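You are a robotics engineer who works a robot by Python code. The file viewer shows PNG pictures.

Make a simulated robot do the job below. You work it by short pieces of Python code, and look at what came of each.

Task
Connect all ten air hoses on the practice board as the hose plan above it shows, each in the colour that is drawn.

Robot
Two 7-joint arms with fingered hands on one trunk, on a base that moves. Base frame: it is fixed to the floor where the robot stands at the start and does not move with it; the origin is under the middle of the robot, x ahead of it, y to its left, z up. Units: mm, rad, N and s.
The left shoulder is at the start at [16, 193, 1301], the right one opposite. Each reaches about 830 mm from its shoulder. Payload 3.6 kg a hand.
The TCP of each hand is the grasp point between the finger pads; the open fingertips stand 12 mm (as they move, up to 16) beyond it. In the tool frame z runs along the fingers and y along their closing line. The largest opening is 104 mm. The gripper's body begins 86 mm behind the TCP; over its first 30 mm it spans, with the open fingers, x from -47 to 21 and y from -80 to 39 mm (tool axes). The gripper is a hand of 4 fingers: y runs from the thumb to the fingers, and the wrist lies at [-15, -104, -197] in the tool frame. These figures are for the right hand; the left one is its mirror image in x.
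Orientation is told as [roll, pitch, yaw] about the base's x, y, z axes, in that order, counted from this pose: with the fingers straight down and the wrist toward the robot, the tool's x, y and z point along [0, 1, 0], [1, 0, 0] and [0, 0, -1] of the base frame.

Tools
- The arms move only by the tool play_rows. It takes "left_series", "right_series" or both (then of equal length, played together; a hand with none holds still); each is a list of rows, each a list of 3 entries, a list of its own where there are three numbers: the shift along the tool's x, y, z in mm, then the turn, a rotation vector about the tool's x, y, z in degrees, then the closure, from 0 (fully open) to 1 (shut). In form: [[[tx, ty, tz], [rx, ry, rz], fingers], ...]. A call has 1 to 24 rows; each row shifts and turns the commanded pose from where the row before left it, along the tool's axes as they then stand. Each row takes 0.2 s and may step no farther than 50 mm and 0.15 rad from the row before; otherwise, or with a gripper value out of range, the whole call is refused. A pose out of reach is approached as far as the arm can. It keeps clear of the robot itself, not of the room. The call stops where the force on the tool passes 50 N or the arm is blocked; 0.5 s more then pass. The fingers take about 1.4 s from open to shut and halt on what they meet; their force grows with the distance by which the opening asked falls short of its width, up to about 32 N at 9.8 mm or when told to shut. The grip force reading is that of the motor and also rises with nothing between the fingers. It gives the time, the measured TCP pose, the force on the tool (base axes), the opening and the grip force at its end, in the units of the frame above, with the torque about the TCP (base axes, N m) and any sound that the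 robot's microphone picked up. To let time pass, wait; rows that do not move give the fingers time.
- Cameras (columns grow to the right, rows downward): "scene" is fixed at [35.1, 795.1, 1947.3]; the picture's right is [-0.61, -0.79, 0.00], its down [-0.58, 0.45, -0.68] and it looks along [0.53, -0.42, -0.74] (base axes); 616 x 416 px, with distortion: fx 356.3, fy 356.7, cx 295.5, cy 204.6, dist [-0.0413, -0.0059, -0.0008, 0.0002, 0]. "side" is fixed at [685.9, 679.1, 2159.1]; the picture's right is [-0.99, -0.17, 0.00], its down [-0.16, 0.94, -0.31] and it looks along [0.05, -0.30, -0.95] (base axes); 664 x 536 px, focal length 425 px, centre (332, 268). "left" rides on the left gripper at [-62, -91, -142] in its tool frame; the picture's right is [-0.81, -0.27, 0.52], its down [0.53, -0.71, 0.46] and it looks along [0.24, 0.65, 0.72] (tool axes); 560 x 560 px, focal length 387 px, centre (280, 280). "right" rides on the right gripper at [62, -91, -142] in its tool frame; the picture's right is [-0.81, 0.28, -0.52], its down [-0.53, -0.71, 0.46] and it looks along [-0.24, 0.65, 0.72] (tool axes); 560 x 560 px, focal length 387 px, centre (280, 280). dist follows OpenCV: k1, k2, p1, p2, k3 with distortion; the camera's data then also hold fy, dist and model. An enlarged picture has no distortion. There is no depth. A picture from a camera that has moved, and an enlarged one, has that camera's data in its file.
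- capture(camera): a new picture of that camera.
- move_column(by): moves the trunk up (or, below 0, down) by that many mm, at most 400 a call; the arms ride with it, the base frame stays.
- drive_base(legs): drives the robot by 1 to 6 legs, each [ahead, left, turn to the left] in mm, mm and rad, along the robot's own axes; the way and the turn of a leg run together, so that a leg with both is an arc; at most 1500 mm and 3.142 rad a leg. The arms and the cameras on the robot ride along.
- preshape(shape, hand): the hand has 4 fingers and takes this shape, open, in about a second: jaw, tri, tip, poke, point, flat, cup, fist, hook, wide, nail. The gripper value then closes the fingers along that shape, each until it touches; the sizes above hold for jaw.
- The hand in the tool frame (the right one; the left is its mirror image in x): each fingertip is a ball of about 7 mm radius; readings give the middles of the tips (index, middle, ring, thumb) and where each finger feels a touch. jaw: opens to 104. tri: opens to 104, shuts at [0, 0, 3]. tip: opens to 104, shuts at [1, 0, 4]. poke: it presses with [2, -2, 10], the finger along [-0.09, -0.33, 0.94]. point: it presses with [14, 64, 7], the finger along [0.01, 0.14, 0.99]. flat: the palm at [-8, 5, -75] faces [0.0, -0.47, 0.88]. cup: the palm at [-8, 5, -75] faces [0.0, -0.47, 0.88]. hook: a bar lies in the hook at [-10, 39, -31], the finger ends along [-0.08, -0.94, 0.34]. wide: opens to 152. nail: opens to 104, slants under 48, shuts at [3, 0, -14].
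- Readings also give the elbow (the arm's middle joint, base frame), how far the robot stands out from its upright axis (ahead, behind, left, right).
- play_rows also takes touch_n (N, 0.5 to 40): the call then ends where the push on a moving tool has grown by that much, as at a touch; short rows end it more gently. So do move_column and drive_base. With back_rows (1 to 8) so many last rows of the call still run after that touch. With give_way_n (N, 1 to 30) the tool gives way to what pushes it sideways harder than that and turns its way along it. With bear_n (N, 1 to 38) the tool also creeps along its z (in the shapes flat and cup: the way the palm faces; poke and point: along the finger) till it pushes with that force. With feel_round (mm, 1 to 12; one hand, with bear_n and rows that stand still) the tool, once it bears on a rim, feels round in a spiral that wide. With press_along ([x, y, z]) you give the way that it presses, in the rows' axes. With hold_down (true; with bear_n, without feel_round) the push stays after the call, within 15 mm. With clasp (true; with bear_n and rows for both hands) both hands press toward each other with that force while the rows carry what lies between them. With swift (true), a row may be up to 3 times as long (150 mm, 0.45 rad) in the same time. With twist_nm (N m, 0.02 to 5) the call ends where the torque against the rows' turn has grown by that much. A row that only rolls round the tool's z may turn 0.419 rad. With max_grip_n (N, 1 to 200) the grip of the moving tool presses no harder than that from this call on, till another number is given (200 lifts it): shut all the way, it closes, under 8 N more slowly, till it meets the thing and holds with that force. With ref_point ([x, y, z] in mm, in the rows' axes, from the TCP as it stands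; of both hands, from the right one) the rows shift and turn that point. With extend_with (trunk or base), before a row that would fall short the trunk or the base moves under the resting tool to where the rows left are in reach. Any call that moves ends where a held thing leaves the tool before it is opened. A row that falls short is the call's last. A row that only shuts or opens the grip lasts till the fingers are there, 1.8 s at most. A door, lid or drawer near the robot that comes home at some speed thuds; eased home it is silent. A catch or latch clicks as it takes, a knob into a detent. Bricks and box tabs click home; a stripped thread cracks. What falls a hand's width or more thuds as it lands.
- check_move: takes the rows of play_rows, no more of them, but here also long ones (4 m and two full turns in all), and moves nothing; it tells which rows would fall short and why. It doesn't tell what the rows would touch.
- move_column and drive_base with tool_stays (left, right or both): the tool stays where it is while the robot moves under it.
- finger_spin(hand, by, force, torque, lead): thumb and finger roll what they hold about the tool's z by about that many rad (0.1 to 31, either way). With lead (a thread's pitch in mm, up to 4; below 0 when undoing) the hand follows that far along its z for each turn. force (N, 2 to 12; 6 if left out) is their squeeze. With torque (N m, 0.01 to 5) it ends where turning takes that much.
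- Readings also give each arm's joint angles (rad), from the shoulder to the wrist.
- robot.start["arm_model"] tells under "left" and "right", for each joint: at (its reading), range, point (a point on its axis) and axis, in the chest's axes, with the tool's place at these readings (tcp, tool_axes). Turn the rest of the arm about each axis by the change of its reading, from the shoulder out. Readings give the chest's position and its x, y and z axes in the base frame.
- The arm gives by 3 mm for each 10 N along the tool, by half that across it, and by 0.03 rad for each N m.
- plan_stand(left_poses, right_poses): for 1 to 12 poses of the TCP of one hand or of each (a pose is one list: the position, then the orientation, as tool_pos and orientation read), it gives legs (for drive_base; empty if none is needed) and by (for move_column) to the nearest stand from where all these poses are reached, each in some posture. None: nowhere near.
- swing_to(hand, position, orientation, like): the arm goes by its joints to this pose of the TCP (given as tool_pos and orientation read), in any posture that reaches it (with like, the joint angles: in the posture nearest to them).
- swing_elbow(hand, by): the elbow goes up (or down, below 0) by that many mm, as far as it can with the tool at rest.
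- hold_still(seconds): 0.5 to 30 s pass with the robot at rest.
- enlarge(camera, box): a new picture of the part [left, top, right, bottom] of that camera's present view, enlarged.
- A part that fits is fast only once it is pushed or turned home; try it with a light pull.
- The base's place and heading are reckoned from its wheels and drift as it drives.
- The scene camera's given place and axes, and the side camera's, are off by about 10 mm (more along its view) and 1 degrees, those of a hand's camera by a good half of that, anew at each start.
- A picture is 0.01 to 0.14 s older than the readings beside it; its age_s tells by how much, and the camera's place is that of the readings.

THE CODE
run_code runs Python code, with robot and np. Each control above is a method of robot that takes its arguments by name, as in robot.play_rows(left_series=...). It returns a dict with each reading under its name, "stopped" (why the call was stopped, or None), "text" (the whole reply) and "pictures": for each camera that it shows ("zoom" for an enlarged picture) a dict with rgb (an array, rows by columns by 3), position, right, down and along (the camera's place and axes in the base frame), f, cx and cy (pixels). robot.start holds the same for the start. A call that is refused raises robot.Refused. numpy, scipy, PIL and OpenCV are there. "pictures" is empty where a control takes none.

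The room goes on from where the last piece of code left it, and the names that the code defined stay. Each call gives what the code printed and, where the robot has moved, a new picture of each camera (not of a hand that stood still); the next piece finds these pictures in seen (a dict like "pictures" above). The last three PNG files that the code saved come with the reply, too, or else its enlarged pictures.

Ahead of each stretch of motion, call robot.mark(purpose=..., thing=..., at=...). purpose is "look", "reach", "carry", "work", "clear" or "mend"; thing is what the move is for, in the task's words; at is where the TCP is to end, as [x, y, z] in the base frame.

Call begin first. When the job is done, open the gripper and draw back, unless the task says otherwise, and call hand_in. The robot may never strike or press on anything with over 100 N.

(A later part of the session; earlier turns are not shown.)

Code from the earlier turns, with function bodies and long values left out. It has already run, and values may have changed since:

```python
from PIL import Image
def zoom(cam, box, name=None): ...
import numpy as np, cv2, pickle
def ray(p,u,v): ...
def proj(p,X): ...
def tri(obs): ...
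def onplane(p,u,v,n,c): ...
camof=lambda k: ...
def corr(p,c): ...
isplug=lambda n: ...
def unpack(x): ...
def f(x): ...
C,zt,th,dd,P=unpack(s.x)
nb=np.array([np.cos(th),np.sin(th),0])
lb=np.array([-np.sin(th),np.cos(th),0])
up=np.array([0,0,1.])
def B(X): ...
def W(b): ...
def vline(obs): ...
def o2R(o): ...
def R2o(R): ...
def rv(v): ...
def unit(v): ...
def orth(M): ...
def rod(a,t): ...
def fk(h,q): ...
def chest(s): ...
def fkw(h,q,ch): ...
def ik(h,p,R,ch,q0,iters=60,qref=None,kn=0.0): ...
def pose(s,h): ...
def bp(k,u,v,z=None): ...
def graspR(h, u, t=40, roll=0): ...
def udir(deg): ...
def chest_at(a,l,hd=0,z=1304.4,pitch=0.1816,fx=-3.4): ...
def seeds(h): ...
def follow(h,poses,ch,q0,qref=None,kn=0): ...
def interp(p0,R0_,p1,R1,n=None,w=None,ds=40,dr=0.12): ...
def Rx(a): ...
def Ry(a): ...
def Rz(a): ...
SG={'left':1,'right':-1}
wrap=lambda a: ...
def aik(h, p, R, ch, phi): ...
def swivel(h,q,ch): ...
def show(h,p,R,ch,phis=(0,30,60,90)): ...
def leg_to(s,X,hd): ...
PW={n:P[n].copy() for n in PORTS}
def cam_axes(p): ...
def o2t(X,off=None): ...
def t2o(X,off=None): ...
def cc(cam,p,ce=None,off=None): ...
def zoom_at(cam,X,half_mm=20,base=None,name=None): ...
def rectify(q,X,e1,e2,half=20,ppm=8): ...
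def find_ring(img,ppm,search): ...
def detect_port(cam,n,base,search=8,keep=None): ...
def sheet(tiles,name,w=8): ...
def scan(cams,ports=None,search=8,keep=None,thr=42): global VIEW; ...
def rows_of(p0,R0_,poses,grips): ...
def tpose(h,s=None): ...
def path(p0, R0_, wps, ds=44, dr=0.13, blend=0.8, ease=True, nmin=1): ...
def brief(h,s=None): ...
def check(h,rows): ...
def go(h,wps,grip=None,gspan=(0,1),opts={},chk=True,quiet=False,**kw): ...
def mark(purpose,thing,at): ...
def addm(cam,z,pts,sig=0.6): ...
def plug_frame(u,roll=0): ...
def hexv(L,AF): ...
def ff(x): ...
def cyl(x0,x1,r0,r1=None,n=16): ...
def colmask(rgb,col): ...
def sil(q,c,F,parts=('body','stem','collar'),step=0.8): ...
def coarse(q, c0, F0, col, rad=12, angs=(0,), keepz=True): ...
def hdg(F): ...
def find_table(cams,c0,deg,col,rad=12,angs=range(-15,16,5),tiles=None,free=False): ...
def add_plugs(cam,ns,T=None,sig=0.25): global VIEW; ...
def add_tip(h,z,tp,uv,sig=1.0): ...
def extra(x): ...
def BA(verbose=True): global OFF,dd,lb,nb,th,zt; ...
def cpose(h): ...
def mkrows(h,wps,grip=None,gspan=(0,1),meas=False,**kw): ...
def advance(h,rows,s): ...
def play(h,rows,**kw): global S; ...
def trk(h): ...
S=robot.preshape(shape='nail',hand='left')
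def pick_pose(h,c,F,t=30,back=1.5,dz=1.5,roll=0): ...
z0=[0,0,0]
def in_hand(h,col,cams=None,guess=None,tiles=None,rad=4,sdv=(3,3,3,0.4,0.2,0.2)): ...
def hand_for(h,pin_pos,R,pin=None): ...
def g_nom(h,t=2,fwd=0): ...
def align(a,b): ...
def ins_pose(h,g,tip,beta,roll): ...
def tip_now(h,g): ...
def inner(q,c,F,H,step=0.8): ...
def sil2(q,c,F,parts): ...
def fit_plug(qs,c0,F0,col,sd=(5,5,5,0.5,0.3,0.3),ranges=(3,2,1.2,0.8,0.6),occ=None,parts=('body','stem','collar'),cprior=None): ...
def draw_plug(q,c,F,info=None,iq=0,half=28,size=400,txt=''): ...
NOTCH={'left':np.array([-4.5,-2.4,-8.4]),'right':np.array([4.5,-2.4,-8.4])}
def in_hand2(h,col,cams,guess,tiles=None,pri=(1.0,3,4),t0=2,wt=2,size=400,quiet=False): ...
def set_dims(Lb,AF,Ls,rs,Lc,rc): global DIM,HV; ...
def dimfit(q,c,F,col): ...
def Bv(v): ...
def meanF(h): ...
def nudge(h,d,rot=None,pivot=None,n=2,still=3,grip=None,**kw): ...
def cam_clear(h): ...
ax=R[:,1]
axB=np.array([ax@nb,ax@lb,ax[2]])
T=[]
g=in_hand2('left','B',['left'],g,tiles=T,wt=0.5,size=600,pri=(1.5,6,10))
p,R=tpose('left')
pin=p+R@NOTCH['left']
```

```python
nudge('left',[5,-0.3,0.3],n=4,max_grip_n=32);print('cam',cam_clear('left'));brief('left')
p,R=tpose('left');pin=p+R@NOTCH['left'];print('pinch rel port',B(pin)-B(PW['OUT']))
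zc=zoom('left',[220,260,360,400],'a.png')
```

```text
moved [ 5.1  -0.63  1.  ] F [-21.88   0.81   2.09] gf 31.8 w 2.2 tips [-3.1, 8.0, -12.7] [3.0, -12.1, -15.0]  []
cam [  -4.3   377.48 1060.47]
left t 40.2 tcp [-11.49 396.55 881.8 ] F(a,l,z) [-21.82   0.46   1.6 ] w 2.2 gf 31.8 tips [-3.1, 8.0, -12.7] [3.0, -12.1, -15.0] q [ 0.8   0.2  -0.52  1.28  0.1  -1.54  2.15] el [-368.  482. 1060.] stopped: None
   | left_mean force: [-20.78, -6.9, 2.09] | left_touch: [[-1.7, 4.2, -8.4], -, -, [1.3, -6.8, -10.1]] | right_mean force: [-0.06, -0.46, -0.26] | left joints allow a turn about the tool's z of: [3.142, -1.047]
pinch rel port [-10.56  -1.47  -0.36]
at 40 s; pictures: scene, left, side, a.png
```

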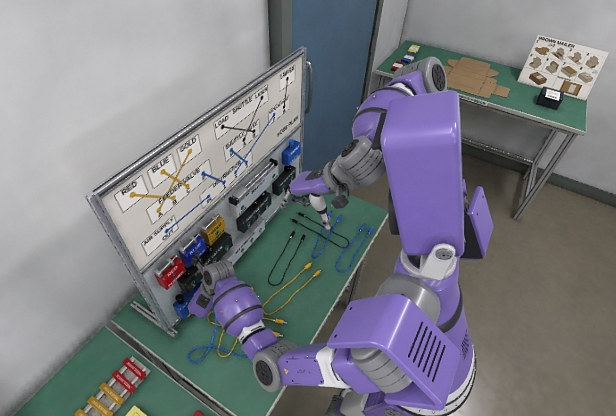

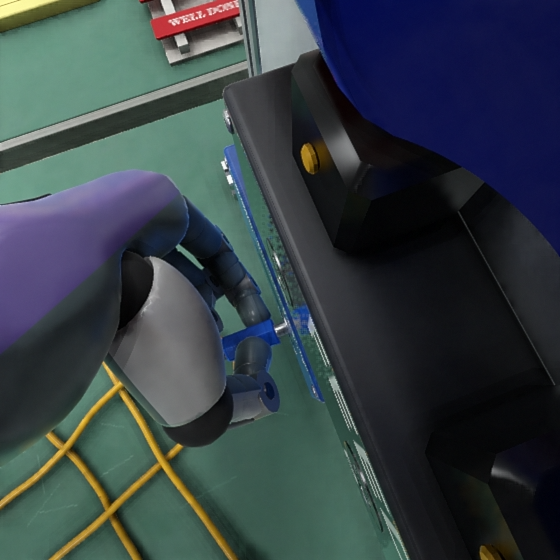

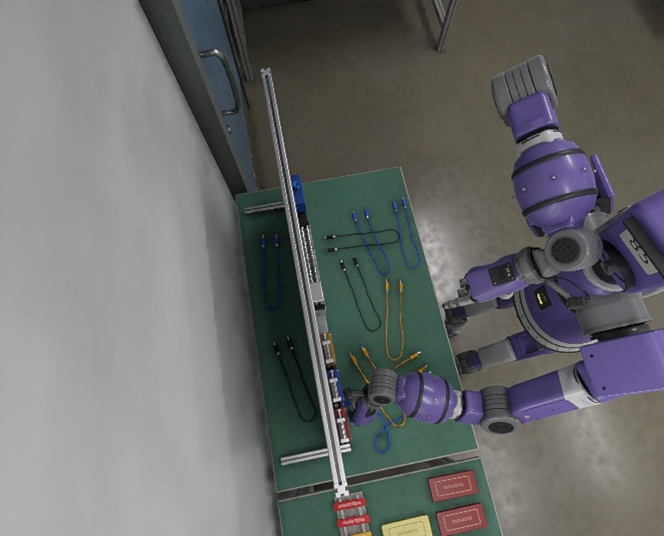

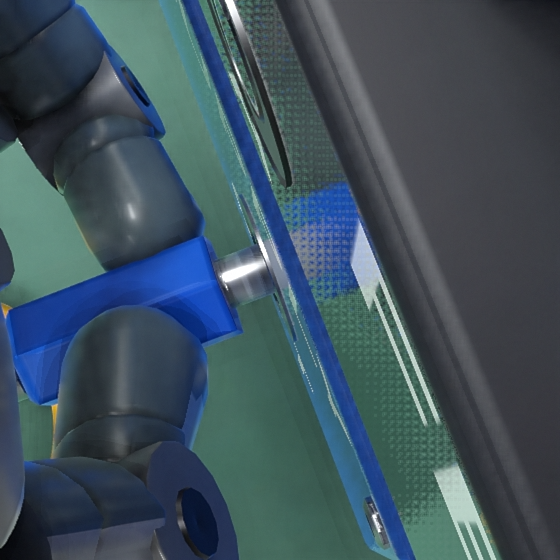

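```python
def in_port(cams,n,col,depth=8,tiles=None,size=500,free=0.5):
    X=PW[n];qs=[cc(cam,zoom_at(cam,X-nb*18,26)) for cam in cams];best=None
    def cp(c,F):
        k=c+F[:,0]*((X-c)@nb/(F[:,0]@nb));return [3*(k-X)@lb/(free*2),3*(k-X)[2]/free]
    c0=X+nb*(depth-25);F0=plug_frame(nb)
    c0,_,sc=coarse(qs[0],c0,F0,col,5,keepz=True)
    for ro in(0,0.26,-0.26,0.52):
        c,F,info=fit_plug(qs,c0,F0@Rx(ro),col,sd=(5,5,5,0.5,0.15,0.15),ranges=(3,2,1.3,0.8),cprior=cp,parts=('body','collar'))
        c,F,info=fit_plug(qs,c,F,col,sd=(5,5,5,0.5,0.2,0.2),ranges=(1.5,1,0.7,0.5),cprior=cp,parts=('body','collar','inner'))
        if best is None or info['inl']>best[2]['inl']:best=(c,F,info)
    c,F,info=best
    print(n,'tip rel port',B(c+25*F[:,0])-B(X),'hdg %.1f pitch %.1f'%(hdg(F),np.degrees(np.arcsin(F[2,0]))),'inl %d/%d'%(info['inl'],info['n']))
    if tiles is not None:tiles+=[draw_plug(q,c,F,txt=cam,size=size) for q,cam in zip(qs,cams)]
    return c,F
T=[];c_,F_=in_port(['left'],'OUT','B',tiles=T,size=700);sheet(T,'a.png')
print(B(cc('left',zc)['position']),S['left_moment'])
za=zoom_at('side',PW['OUT']-nb*20,40,name='b.png')
```

```text
OUT tip rel port [ 7.07 -0.48  1.02] hdg -1.1 pitch 8.6 inl 70/132
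[  -6.43  372.27 1069.32] [0.07, -0.12, 0.08]
at 40 s; pictures: a.png, b.png
```

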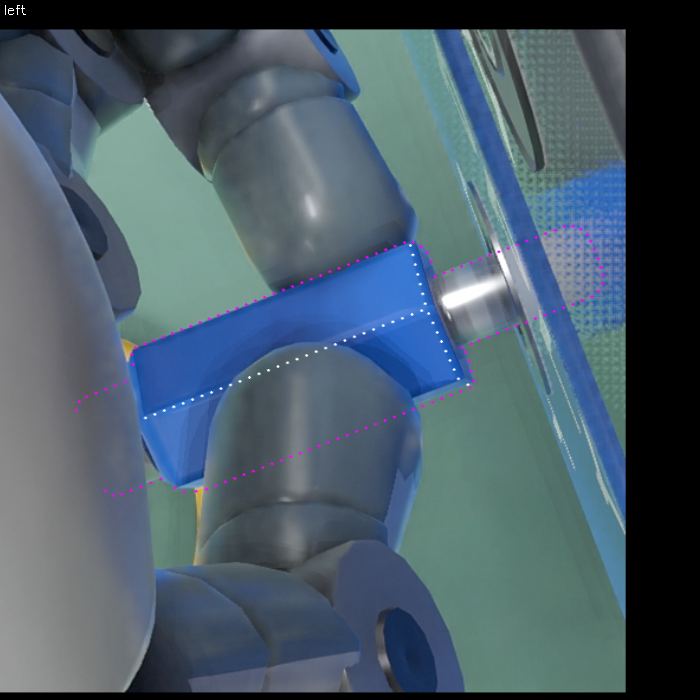

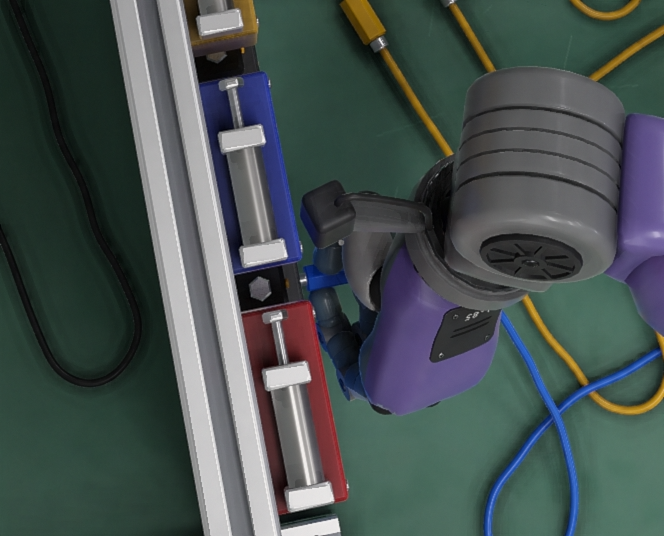

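```python
p,R=tpose('left');pin=p+R@NOTCH['left']
nudge('left',[0,0.5,4],rot=-1.0*axB,pivot=pin,n=4);print('cam',cam_clear('left'));print(S['left_moment'])
T=[];c_,F_=in_port(['left'],'OUT','B',tiles=T,size=700,depth=10);sheet(T,'a.png')
```

```text
moved [ 1.66 -0.41  1.1 ] F [-16.27  -0.71  -5.16] gf 32.2 w 0.6 tips [-2.4, 9.5, -11.3] [2.0, -10.5, -15.5]  []
cam [  -3.69  377.47 1061.62]
[-0.03, -0.02, 0.0]
OUT tip rel port [ 8.   -1.77  0.67] hdg -1.8 pitch 5.3 inl 59/132
at 42 s; pictures: scene, side, a.png
```

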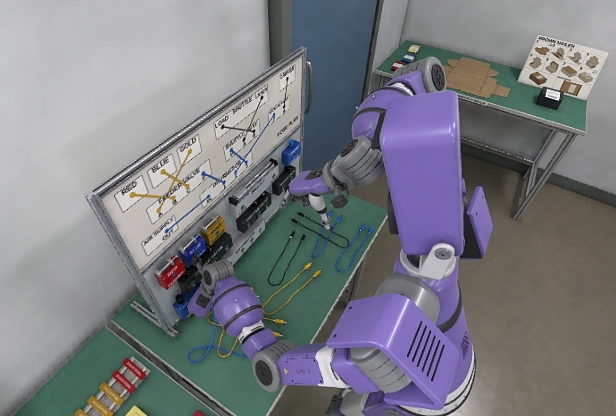

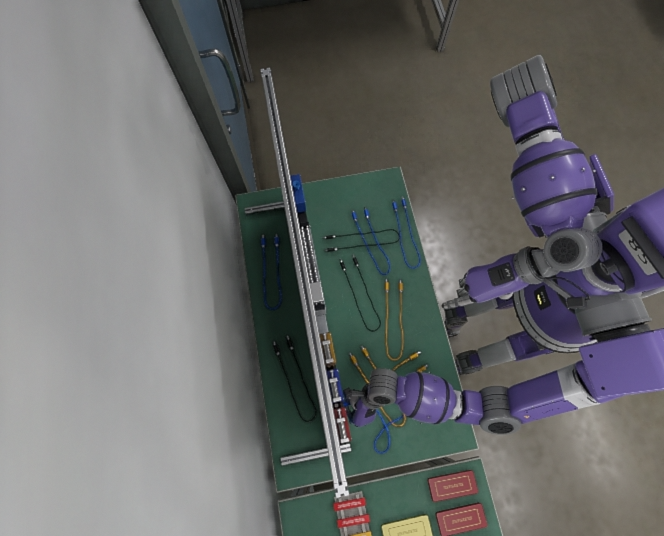

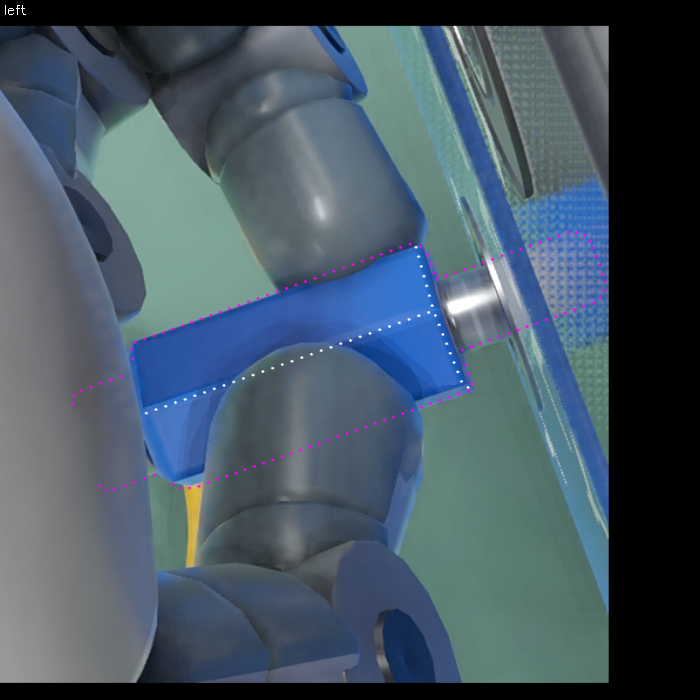

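```python
BALL={'left':np.array([-3.,-2.,-14.]),'right':np.array([3.,-2.,-14.])}
p,R=tpose('left');pc,Rc=cpose('left');print('cmd-meas',B(pc)-B(p))
play('left',rows_of(pc,Rc,[(p-nb*2,R)]*3,[1,1,0.84]),max_grip_n=12);brief('left')
T=[];c_,F_=in_port(['left'],'OUT','B',tiles=T,size=700,depth=8);sheet(T,'a.png')
```

```text
cmd-meas [6.65 0.57 5.01]
left t 43.6 tcp [-11.42 396.74 880.6 ] F(a,l,z) [-1.18  0.55 -1.  ] w 18.1 gf 0.0 tips [-2.5, 16.4, -12.6] [-2.2, -15.1, -14.4] q [ 0.79  0.2  -0.52  1.3   0.09 -1.54  2.16] el [-372.  484. 1062.] stopped: None
   | left_mean force: [-0.66, -0.08, 0.73] | right_mean force: [-0.1, -0.09, 0.13] | left joints allow a turn about the tool's z of: [3.316, -1.222]
OUT tip rel port [ 6.1  -1.89  2.09] hdg -3.2 pitch 19.5 inl 62/130
at 44 s; pictures: scene, left, side, a.png
```

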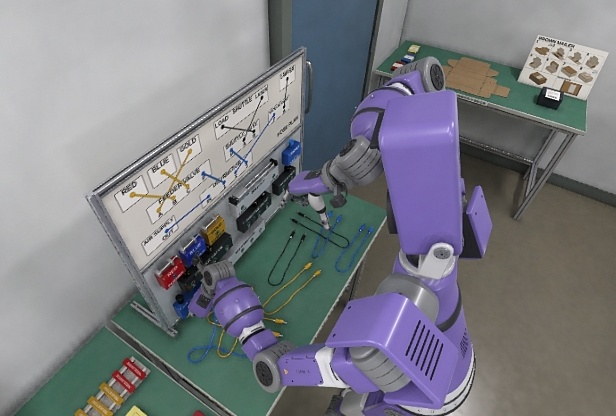

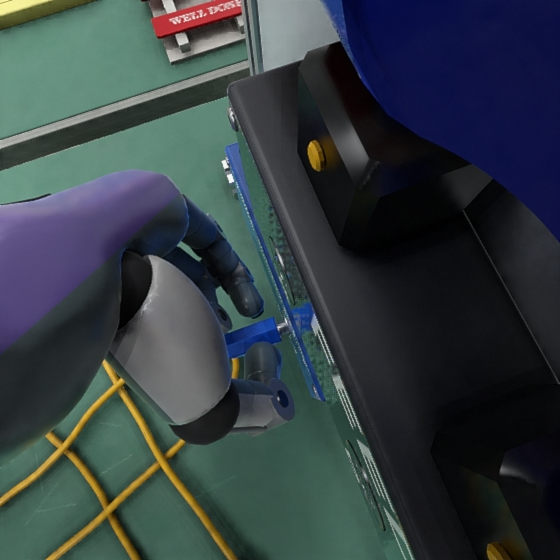

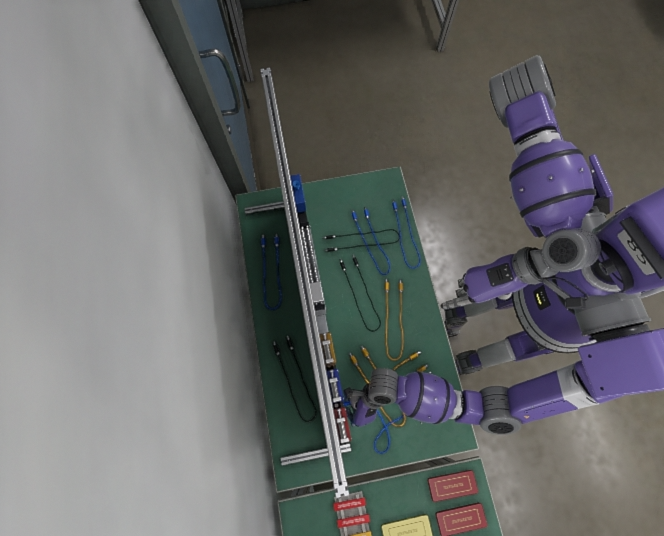

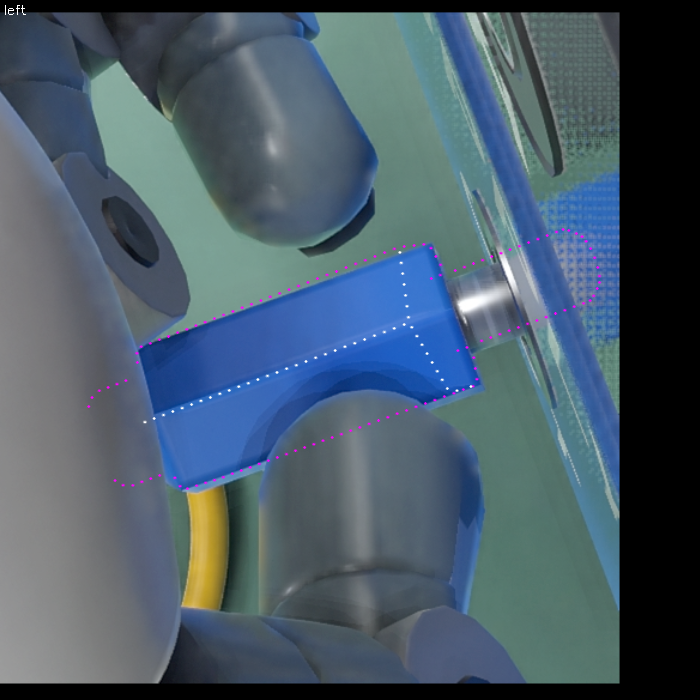

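```python
p,R=tpose('left');dnw=unit(R[:,2]-(R[:,2]@nb)*nb)
tgt=PW['OUT']-nb*37-dnw*2.0-R@BALL['left']
print('move',B(tgt)-B(p))
d=B(tgt)-B(p)
go('left',[(p+Bv([d[0],0,0]),R),(tgt,R)],ds=10,meas=True,blend=0.5)
p,R=tpose('left');print('ball rel port',B(p+R@BALL['left'])-B(PW['OUT']))
play('left',[[z0,z0,1.0]]*3,max_grip_n=10);brief('left')
zc=zoom('left',[220,260,360,400],'a.png')
```

```text
move [-22.92  -0.25  -0.6 ]
left t 44.7 tcp [-34.78 395.64 880.4 ] F(a,l,z) [-0.34  0.23  0.  ] w 17.8 gf 0.1 tips [-2.5, 16.4, -12.6] [-1.7, -16.6, -14.4] q [ 0.71  0.23 -0.51  1.42  0.08 -1.59  2.17] el [-390.  494. 1049.] stopped: None
   | left joints allow a turn about the tool's z of: [6.283, -1.571]
   rows 4 err [-0.1 -1.   0.4] [0.   0.   0.11]
ball rel port [-37.45  -0.01   2.21]
left t 46.6 tcp [-34.65 395.7  880.8 ] F(a,l,z) [-1.23  0.14 -0.5 ] w 2.6 gf 4.1 tips [-3.9, 6.0, -13.9] [-3.2, -10.4, -16.4] q [ 0.71  0.23 -0.51  1.42  0.08 -1.59  2.17] el [-390.  494. 1049.] stopped: None
   | left_mean force: [-0.78, -0.22, -0.06] | left_touch: [[-2.7, 0.9, -10.8], -, -, [-3.6, -5.6, -11.9]] | right_mean force: [-0.24, 0.04, 0.09] | left joints allow a turn about the tool's z of: [6.283, -1.571]
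at 47 s; pictures: scene, left, side, a.png
```

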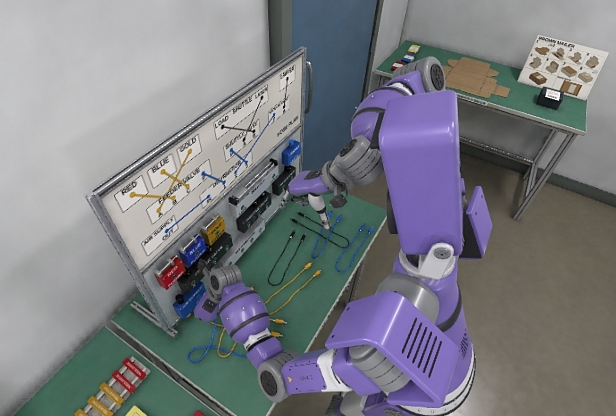

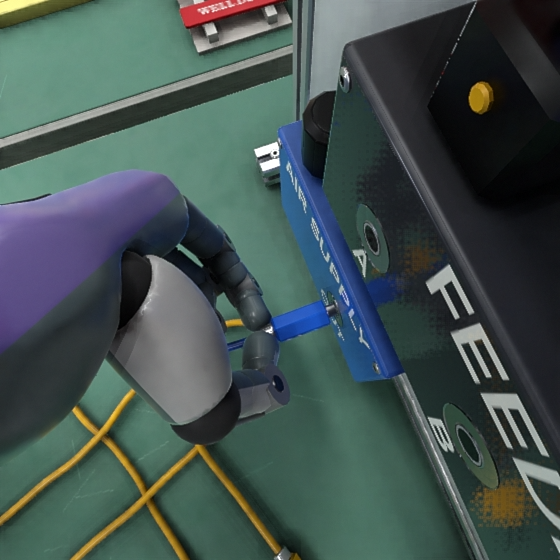

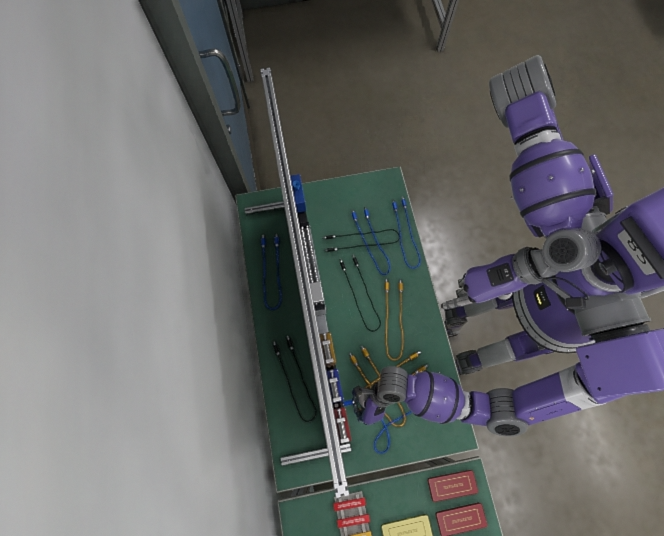

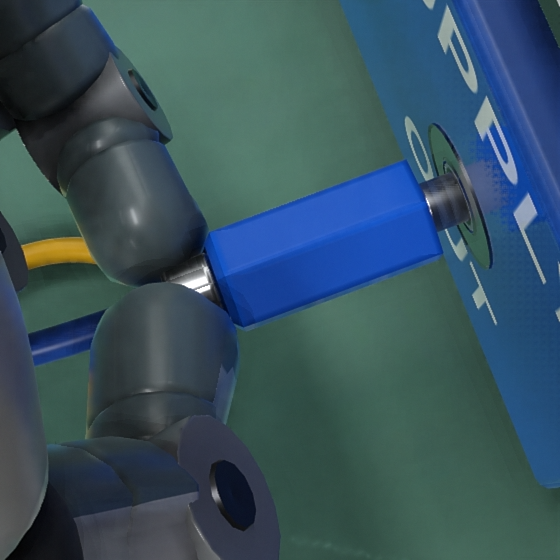

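```python
for k in range(3):
    nudge('left',[4,0,0],n=2,still=2,max_grip_n=20)
    print([l for l in S['text'].split('\n') if not l.startswith(('left_','right_','time','trunk','robot','stands','chest'))])
    if meanF('left')[0]<-20:break
zc=zoom('left',[220,260,360,400],'a.png')
```

```text
moved [ 0.34 -0.23 -0.7 ] F [-9.94  0.74  0.18] gf 20.2 w 0.8 tips [-4.1, 6.1, -12.8] [-2.2, -11.2, -15.0]  []
["left joints allow a turn about the tool's z of: [3.84, -1.571]"]
moved [ 1.15  0.21 -0.6 ] F [-17.78   0.27  -0.33] gf 20.0 w 0.6 tips [-4.1, 6.1, -12.8] [-2.2, -11.2, -15.0]  []
["left joints allow a turn about the tool's z of: [3.665, -1.571]"]
moved [2.41 0.17 0.7 ] F [-21.17   0.43   1.45] gf 20.0 w 0.7 tips [-4.1, 6.1, -12.8] [-2.2, -11.2, -15.0]  ['heard: snap']
["left joints allow a turn about the tool's z of: [3.491, -1.571]", 'heard: snap']
at 50 s; pictures: scene, left, side, a.png
```

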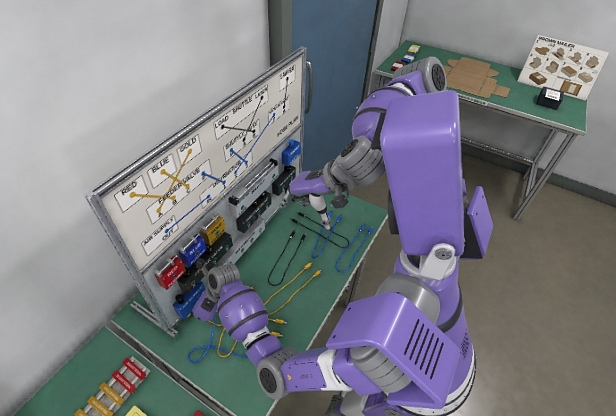

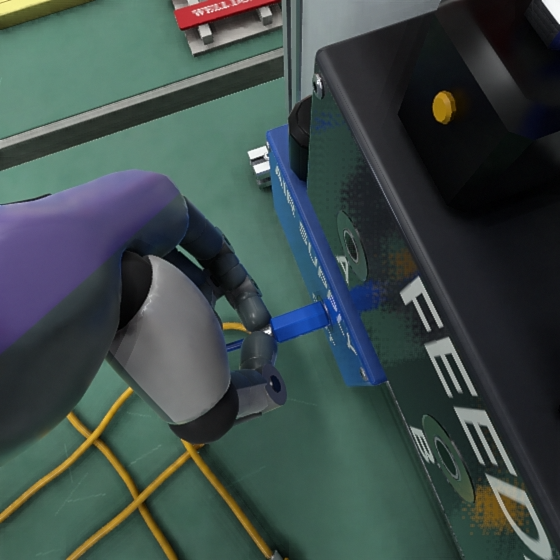

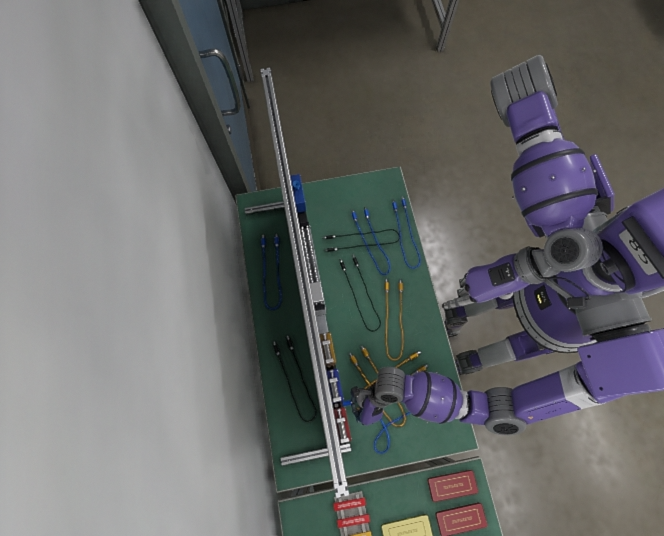

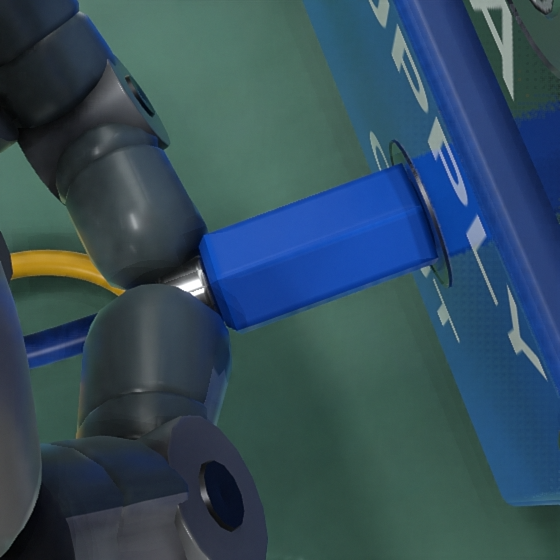

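```python
trk('left')
p,R=tpose('left');pc,Rc=cpose('left')
d=B(p)-B(pc)
nudge('left',[d[0]-3.0,0,0],n=3,still=2)
zc=zoom('left',[220,260,360,400],'a.png')
zs=zoom('side',[345,345,485,475],'b.png')
```

```text
meas-cmd [-8.01 -0.05 -2.09] [-0.11  0.35  0.06]
moved [-1.39 -0.01  0.5 ] F [ 4.64 -0.08  0.16] gf 20.3 w 0.0 tips [-4.1, 6.1, -12.8] [-3.8, -11.0, -15.3]  []
at 51 s; pictures: scene, side, a.png, b.png
```

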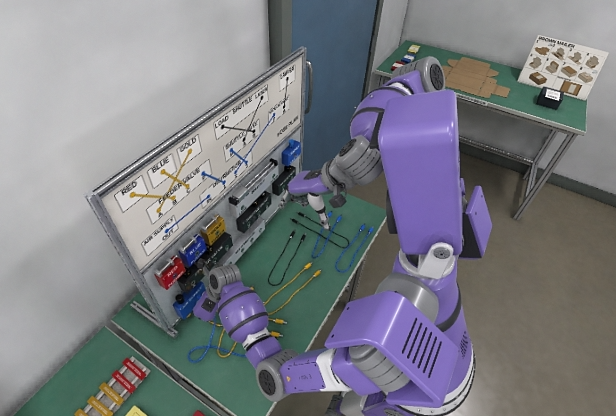

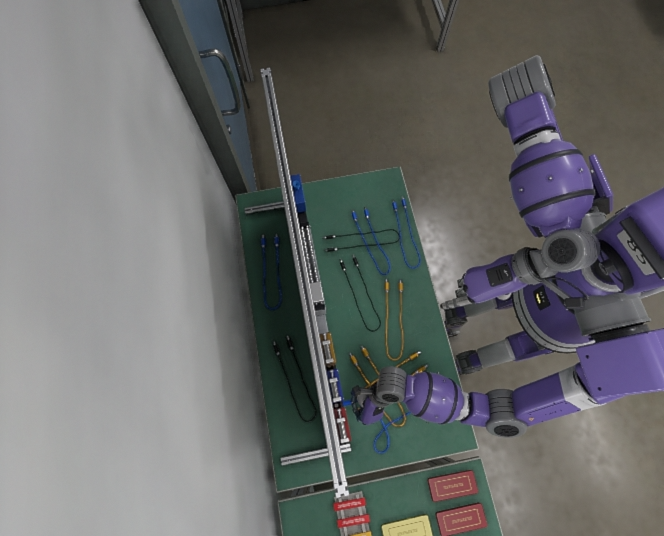

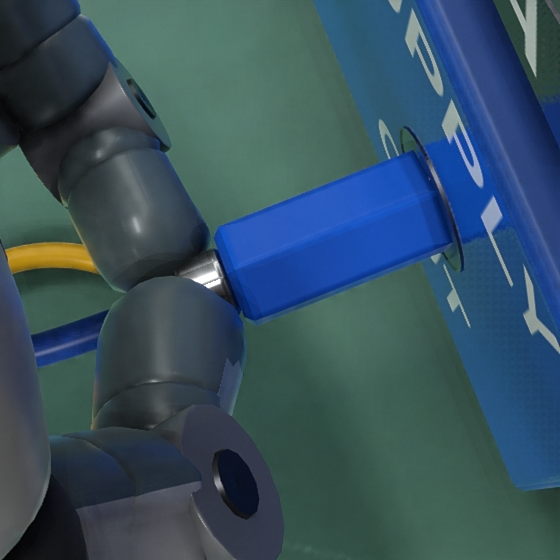

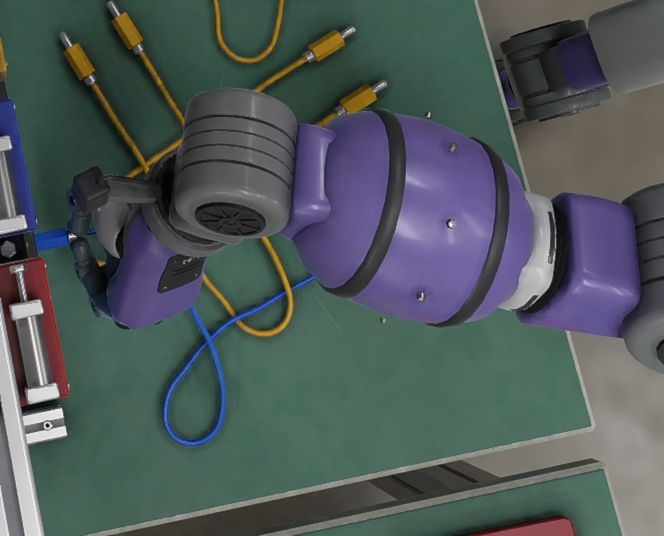

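```python
mark('clear','blue air hose',W([-60,400,940]))
p,R=tpose('left');pc,Rc=cpose('left')
play('left',rows_of(pc,Rc,[(p,R)]*2,[1,0.8]))
dnw=unit(R[:,2]-(R[:,2]@nb)*nb)
cg=W([-259.5,439,zt]);Fg=plug_frame(udir(-158.4))
pg,Rg=pick_pose('left',cg,Fg,t=5,back=5)
mark('reach','blue air hose, second plug',pg)
w0=(p-dnw*35-nb*12,R)
w1=(W([-170,420,940]),graspR('left',udir(-75),10,10))
go('left',[w0,w1,(pg+up*60,Rg)],grip=0.77)
T=[];c,F=find_table(['left'],cg,-158,'B',tiles=T);sheet(T,'a.png')
```

```text
left t 56.9 tcp [-253.55  439.55  871.1 ] F(a,l,z) [-0.32  0.87  0.2 ] w 23.5 gf 0.1 tips [-1.9, 18.6, -13.8] [-1.8, -18.8, -14.1] q [ 0.56  1.09 -0.89  1.88  1.5  -0.83 -0.74] el [-490.  705. 1153.] stopped: None
   | left joints allow a turn about the tool's z of: [2.967, -2.443]
   rows 24 err [ 0.5 -1.8 -1.7] [-0.07  0.07 -0.26]
plug [-261.54  437.16  825.99] hdg -160.5 pitch -0.0 roll -1 score 0.90 inl 110/127
at 57 s; pictures: scene, left, side, a.png
```

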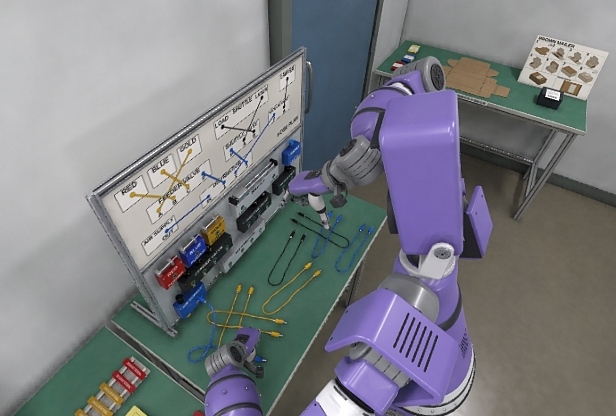

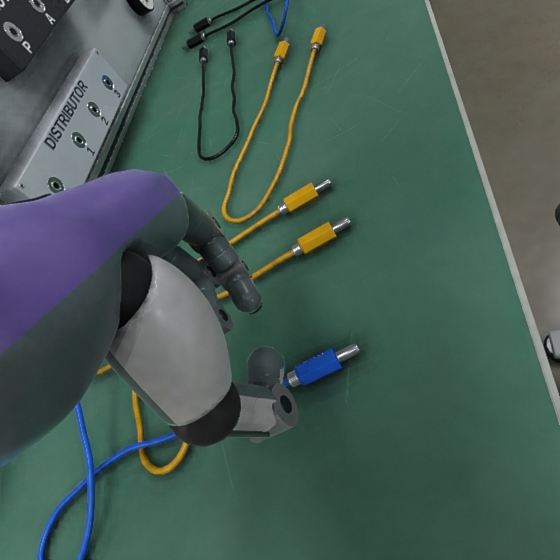

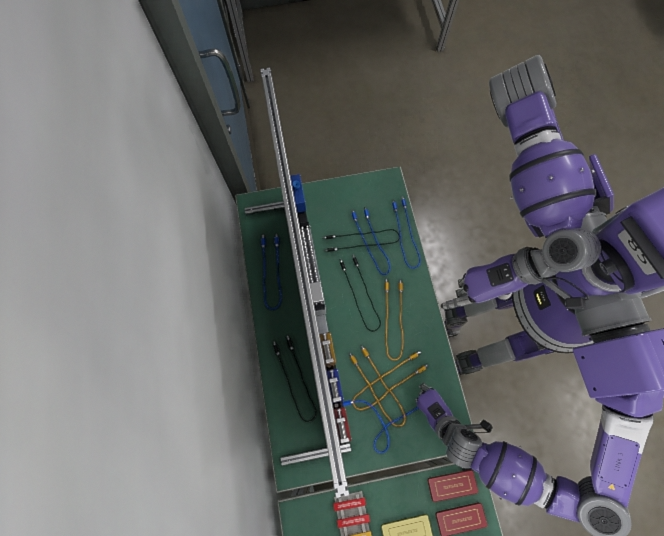

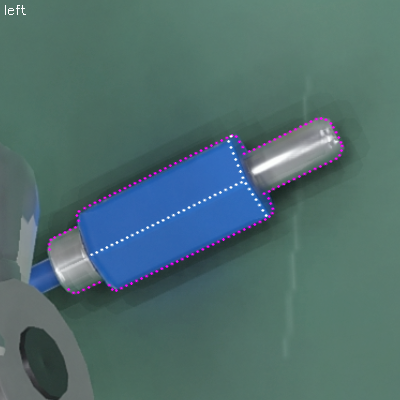

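```python
def rect_board(q,l0,l1,z0_,z1,a=0,ppm=2):
    L=np.arange(l0,l1,-1/ppm);Zz=np.arange(z1,z0_,-1/ppm);G=(dd+a)*nb+L[None,:,None]*lb+Zz[:,None,None]*up
    uv=(proj(q,G)-0.5).astype(np.float32);im=cv2.remap(q['rgb'],uv[...,0],uv[...,1],cv2.INTER_CUBIC);im=(255*(im/255.)**0.7).astype(np.uint8)
    for l in range(int(np.floor(l0/50)*50),int(l1),-50):
        x=int((l0-l)*ppm);cv2.line(im,(x,0),(x,8),(255,255,0),1);cv2.line(im,(x,im.shape[0]-8),(x,im.shape[0]),(255,255,0),1);cv2.putText(im,str(l),(x-12,20),0,0.4,(255,255,0))
    for z in range(int(np.floor(z1/50)*50),int(z0_),-50):
        y=int((z1-z)*ppm);cv2.line(im,(0,y),(8,y),(255,255,0),1);cv2.putText(im,str(z),(10,y+4),0,0.4,(255,255,0))
    return im
za=cc('scene',zoom('scene',[140,190,260,330]));zb=cc('scene',zoom('scene',[205,120,325,270]))
ia=rect_board(za,540,160,830,1200);ib=rect_board(zb,220,-300,830,1200)
Image.fromarray(ia).save('a.png');Image.fromarray(ib).save('b.png')
zr=cc('right',zoom('right',[60,70,340,370]));Image.fromarray(rect_board(zr,540,20,830,1200)).save('c.png')
```

```text
at 57 s; pictures: a.png, b.png, c.png
```

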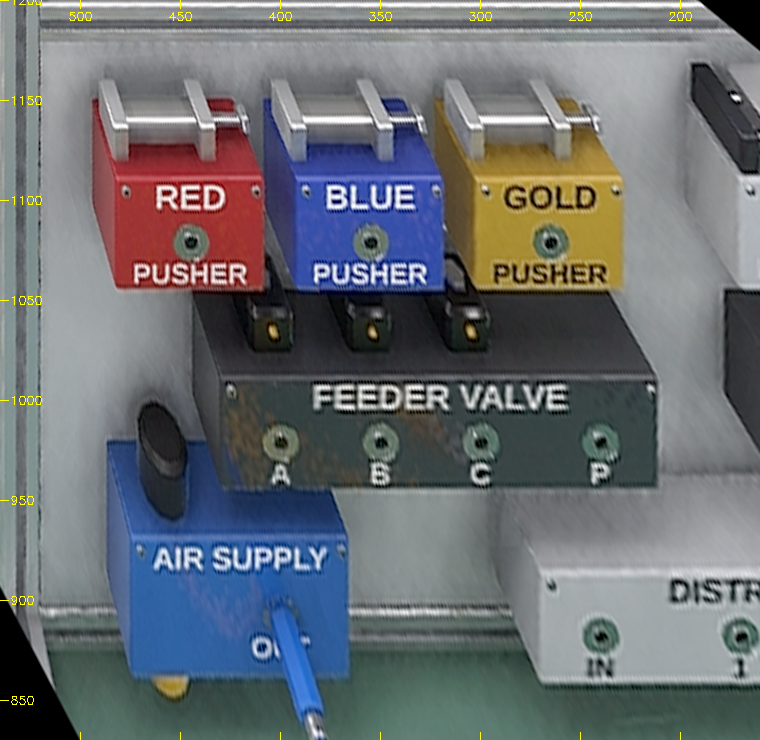

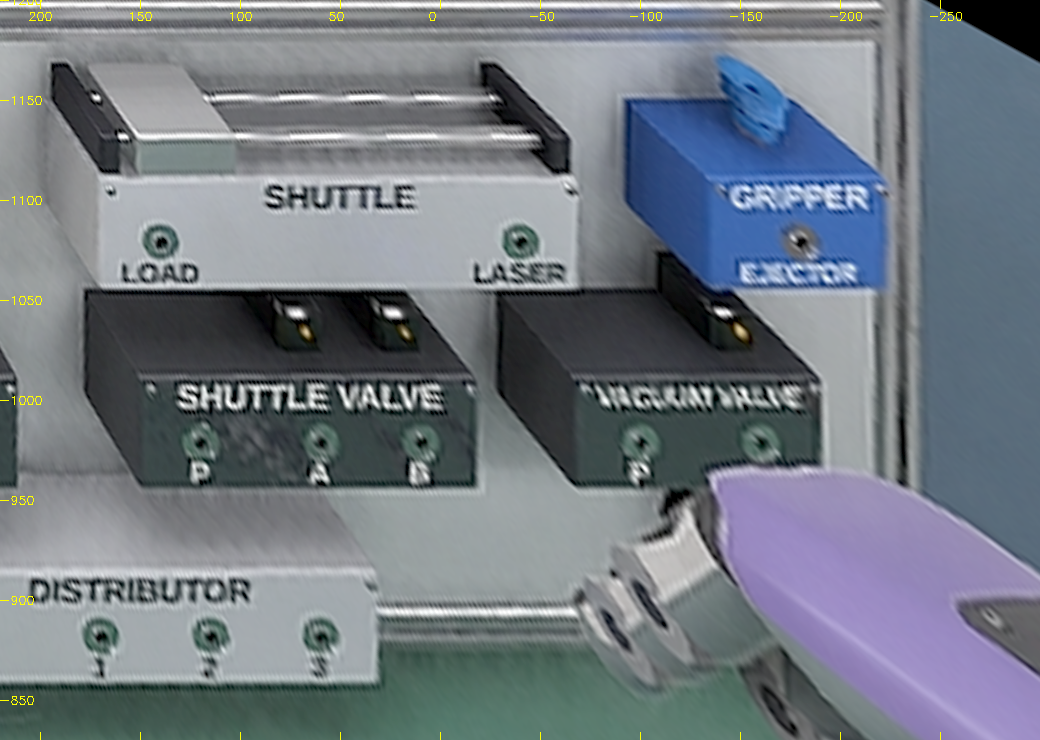

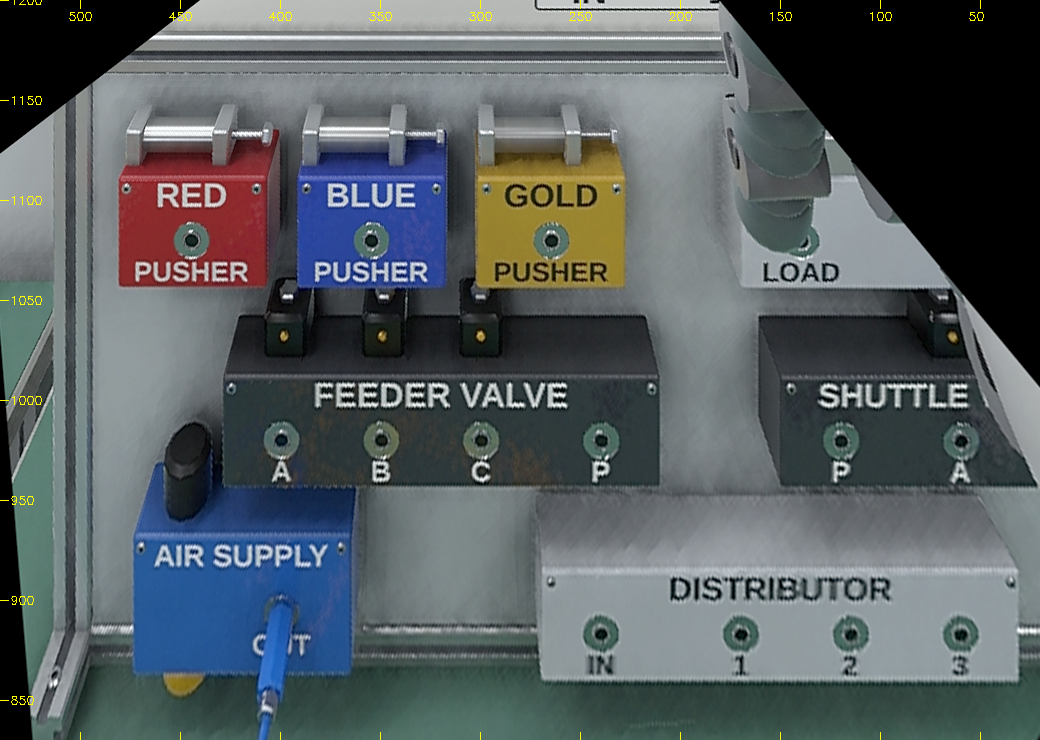

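```python
p,R=tpose('left');X=p+R@np.array([-55,-100,-155])
ha=cc('side',zoom_at('side',X,45));hb=cc('scene',zoom_at('scene',X,45))
def mark_pts(q,pts,col=(255,255,0)):
    im=q['rgb'].copy();im=(255*(im/255.)**0.7).astype(np.uint8)
    for i,v in enumerate(pts):
        uv=proj(q,p+R@np.array(v,float));cv2.circle(im,(int(uv[0]),int(uv[1])),3,col,-1);cv2.putText(im,str(i),(int(uv[0])+4,int(uv[1])),0,0.4,col)
    return im
pts=[[-62,-91,-142],R.T@(cc('left',robot.capture(camera='left')['pictures']['left'])['position']-p),[-52,-91,-142],[-62,-101,-142],[-62,-91,-152]]
print(pts[1])
Image.fromarray(mark_pts(ha,pts)).save('a.png');Image.fromarray(mark_pts(hb,pts)).save('b.png')
```

```text
[ -68.    -99.74 -145.73]
at 57 s; pictures: a.png, b.png
```

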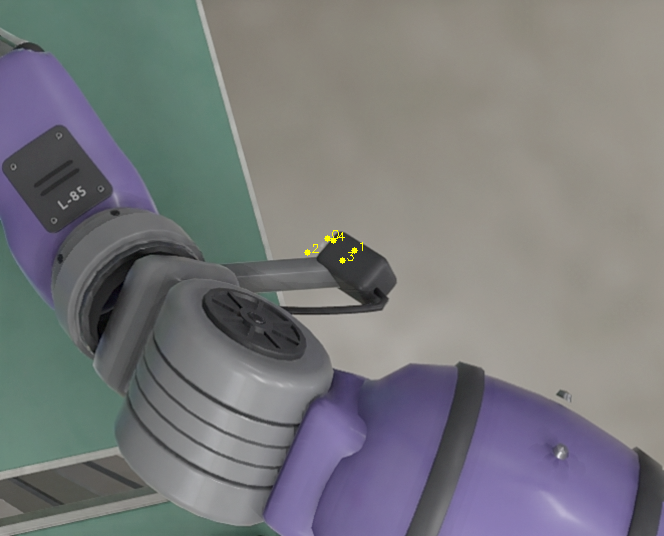

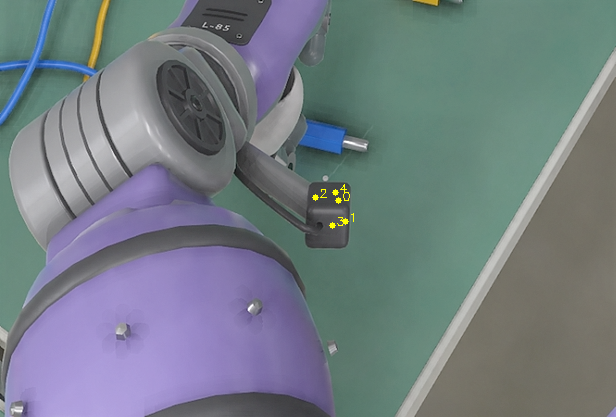

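```python
X,res=tri([(ha,358,268),(hb,329,215)]);print(R.T@(X-p),res)
lib7=r'''
def hand_spheres(h,op=0):
    o=op/2
    s=[('cam',-63+dx,-105+dy,-156+dz,8) for dx in(-1,1) for dy in(-8,8) for dz in(-8,8)]
    s+=[('brk',-55+30*k,-104+12*k,-160-5*k,8) for k in(0,.33,.66,1)]
    s+=[('flange',15,-62,-141,40),('flange',15,-78,-162,42),('wrist',15,-104,-197,62)]
    s+=[('palm',x,-45+62*k,-122+50*k,19) for x in(-3,12,28) for k in(0,.33,.66,1)]
    s+=[('thb',-4,-45,-90,19),('thb',-2,-52,-66,19),('thb',0,-49-o*.4,-44,12),('thb',0,-44-o*.7,-31,9),('thIP',1,-37-o,-20,10),('th',-1,-24-o,-17,8.5),('th',-3,-12-o,-14.5,8.5)]
    s+=[('iMCP',-6,25,-76,11),('i',-5,35+o*.3,-54,9),('iPIP',-4,44+o*.7,-33,9.5),('i',-3,35+o,-25,8),('iDIP',-2,25+o,-17.5,8.5),('i',-4,8+o,-13.5,7)]
    s+=[('mPIP',12,31,-31,9),('m',11,16,-33,8),('mDIP',10,1,-34,8),('m',12,28,-54,9),('rPIP',29,27,-38,9),('r',28,13,-40,8),('rDIP',27,-2,-42,8),('r',29,25,-58,9)]
    A=np.array([x[1:] for x in s],float);A[:,0]*=SG[h];return [x[0] for x in s],A[:,:3],A[:,3]
BOX={'RED':(0,30,407,481,1056,1133),'BLUE':(0,30,317,391,1056,1133),'GOLD':(0,30,228,302,1056,1133),'SHUT':(0,30,-70,170,1056,1130),'GRIPB':(0,30,-224,-136,1056,1112),'CUP':(2,24,-191,-169,1112,1138),
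'FV':(0,30,210,428,957,1012),'SV':(0,30,-19,149,957,1012),'VV':(0,30,-191,-70,957,1012),'AIR':(0,30,364,474,863,933),'KNOB':(2,24,436,460,933,962),'DIST':(0,30,31,270,859,916),'GAUGE':(6,30,-193,-147,868,916),
'PANEL':(25,47,-293,533,835,1450),'TABLE':(-372,231,-360,597,760,820),'TABLE2':(-370,231,620,1800,760,820),'RACK':(-60,80,640,900,820,850),'BOXES':(-350,-60,640,1100,820,860),'FOOTL':(0,201,511,533,820,841),'FOOTR':(0,201,-293,-271,820,841),'WALL':(246,400,-390,3000,0,3000),'DFRAME':(190,300,-460,-385,0,2200),'DOOR':(203,300,-1500,-460,0,2200),'HANDLE':(140,205,-550,-520,1010,1290)}
for l_ in(400,350,300,60,10,-160):BOX['SOL%d'%l_]=(7,26,l_-11,l_+11,1012,1040)
DONE={'OUT':'B'}
def boxd(Pb,b):
    lo=np.array(b[0::2]);hi=np.array(b[1::2]);d=np.maximum(lo-Pb,Pb-hi);return np.linalg.norm(np.maximum(d,0),axis=1)+np.minimum(d.max(1),0)
def clearance(names,Pw,rad,skip=(),plugs=True,top=3):
    Pb=B(Pw);out=[]
    for k,b in BOX.items():
        if k in skip:continue
        d=boxd(Pb,b)-rad;i=d.argmin();out.append((round(float(d[i]),1),k,names[i]))
    if plugs:
        for n in DONE:
            if n in skip:continue
            c=B(PW[n]);a=np.clip(Pb[:,0],-28,0);d=np.sqrt((Pb[:,0]-a)**2+((Pb[:,1:]-c[1:])**2).sum(1))-rad-6.5;i=d.argmin();out.append((round(float(d[i]),1),'plug'+n,names[i]))
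    return sorted(out)[:top]
def hand_clear(h,p,R,op=0,**kw):
    nm,A,r=hand_spheres(h,op);return clearance(nm,p+A@R.T,r,**kw)
def arm_spheres(pts):
    sh,el,wr=pts[1],pts[3],pts[5];Pw=[];r=[];nm=[]
    for k in np.linspace(0,1,7):Pw.append(sh+(el-sh)*k);r.append(75 if k<0.3 else 62);nm.append('upper')
    for k in np.linspace(0.15,0.85,6):Pw.append(el+(wr-el)*k);r.append(62 if k>0.4 else 52);nm.append('fore')
    return nm,np.array(Pw),np.array(r)
def entry_table(h,n,back=5,depth=7,rolls=range(-30,75,5),ts=(4,6,8,10,12,14,16,18,20,22)):
    for ro in rolls:
        for t in ts:
            R=graspR(h,nb,t,ro);p=PW[n]-nb*(25+back-depth)-R@NOTCH[h];cl=hand_clear(h,p,R,op=0,top=2)
            if cl[0][0]>=3:print(' roll',ro,'t',t,cl);break
        else:print(' roll',ro,'none',cl)
'''
exec(lib7)
entry_table('left','IN')
```

```text
[ -62.89 -102.83 -159.22] [0.6 0.6]
 roll -30 t 20 [(6.8, 'SV', 'cam'), (18.0, 'DIST', 'th')]
 roll -25 t 20 [(6.8, 'SV', 'cam'), (18.0, 'DIST', 'th')]
 roll -20 t 20 [(6.8, 'SV', 'cam'), (18.0, 'DIST', 'th')]
 roll -15 t 20 [(6.8, 'SV', 'cam'), (18.0, 'DIST', 'th')]
 roll -10 t 20 [(6.8, 'SV', 'cam'), (18.0, 'DIST', 'th')]
 roll -5 t 16 [(3.0, 'SV', 'cam'), (11.2, 'SHUT', 'cam')]
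 roll 0 t 16 [(4.0, 'SHUT', 'cam'), (12.8, 'SV', 'cam')]
 roll 5 t 18 [(6.5, 'SHUT', 'cam'), (17.8, 'DIST', 'th')]
 roll 10 t 18 [(3.4, 'SHUT', 'cam'), (17.8, 'DIST', 'th')]
 roll 15 t 20 [(7.0, 'SHUT', 'cam'), (18.0, 'DIST', 'th')]
 roll 20 t 10 [(5.6, 'PANEL', 'cam'), (8.2, 'SHUT', 'cam')]
 roll 25 t 18 [(5.9, 'GOLD', 'cam'), (17.8, 'DIST', 'th')]
 roll 30 t 20 [(6.8, 'GOLD', 'cam'), (18.0, 'DIST', 'th')]
 roll 35 t 20 [(6.8, 'GOLD', 'cam'), (18.0, 'DIST', 'th')]
 roll 40 t 20 [(6.8, 'GOLD', 'cam'), (18.0, 'DIST', 'th')]
 roll 45 t 20 [(6.8, 'GOLD', 'cam'), (18.0, 'DIST', 'th')]
 roll 50 t 20 [(6.8, 'GOLD', 'cam'), (14.9, 'BLUE', 'cam')]
 roll 55 t 20 [(6.8, 'GOLD', 'cam'), (11.3, 'BLUE', 'cam')]
 roll 60 t 20 [(7.1, 'BLUE', 'cam'), (12.3, 'GOLD', 'cam')]
 roll 65 t 18 [(5.9, 'BLUE', 'cam'), (8.7, 'SOL350', 'cam')]
 roll 70 t 16 [(3.1, 'FV', 'cam'), (3.3, 'SOL350', 'cam')]
at 57 s; pictures: none, as the robot has not moved
```

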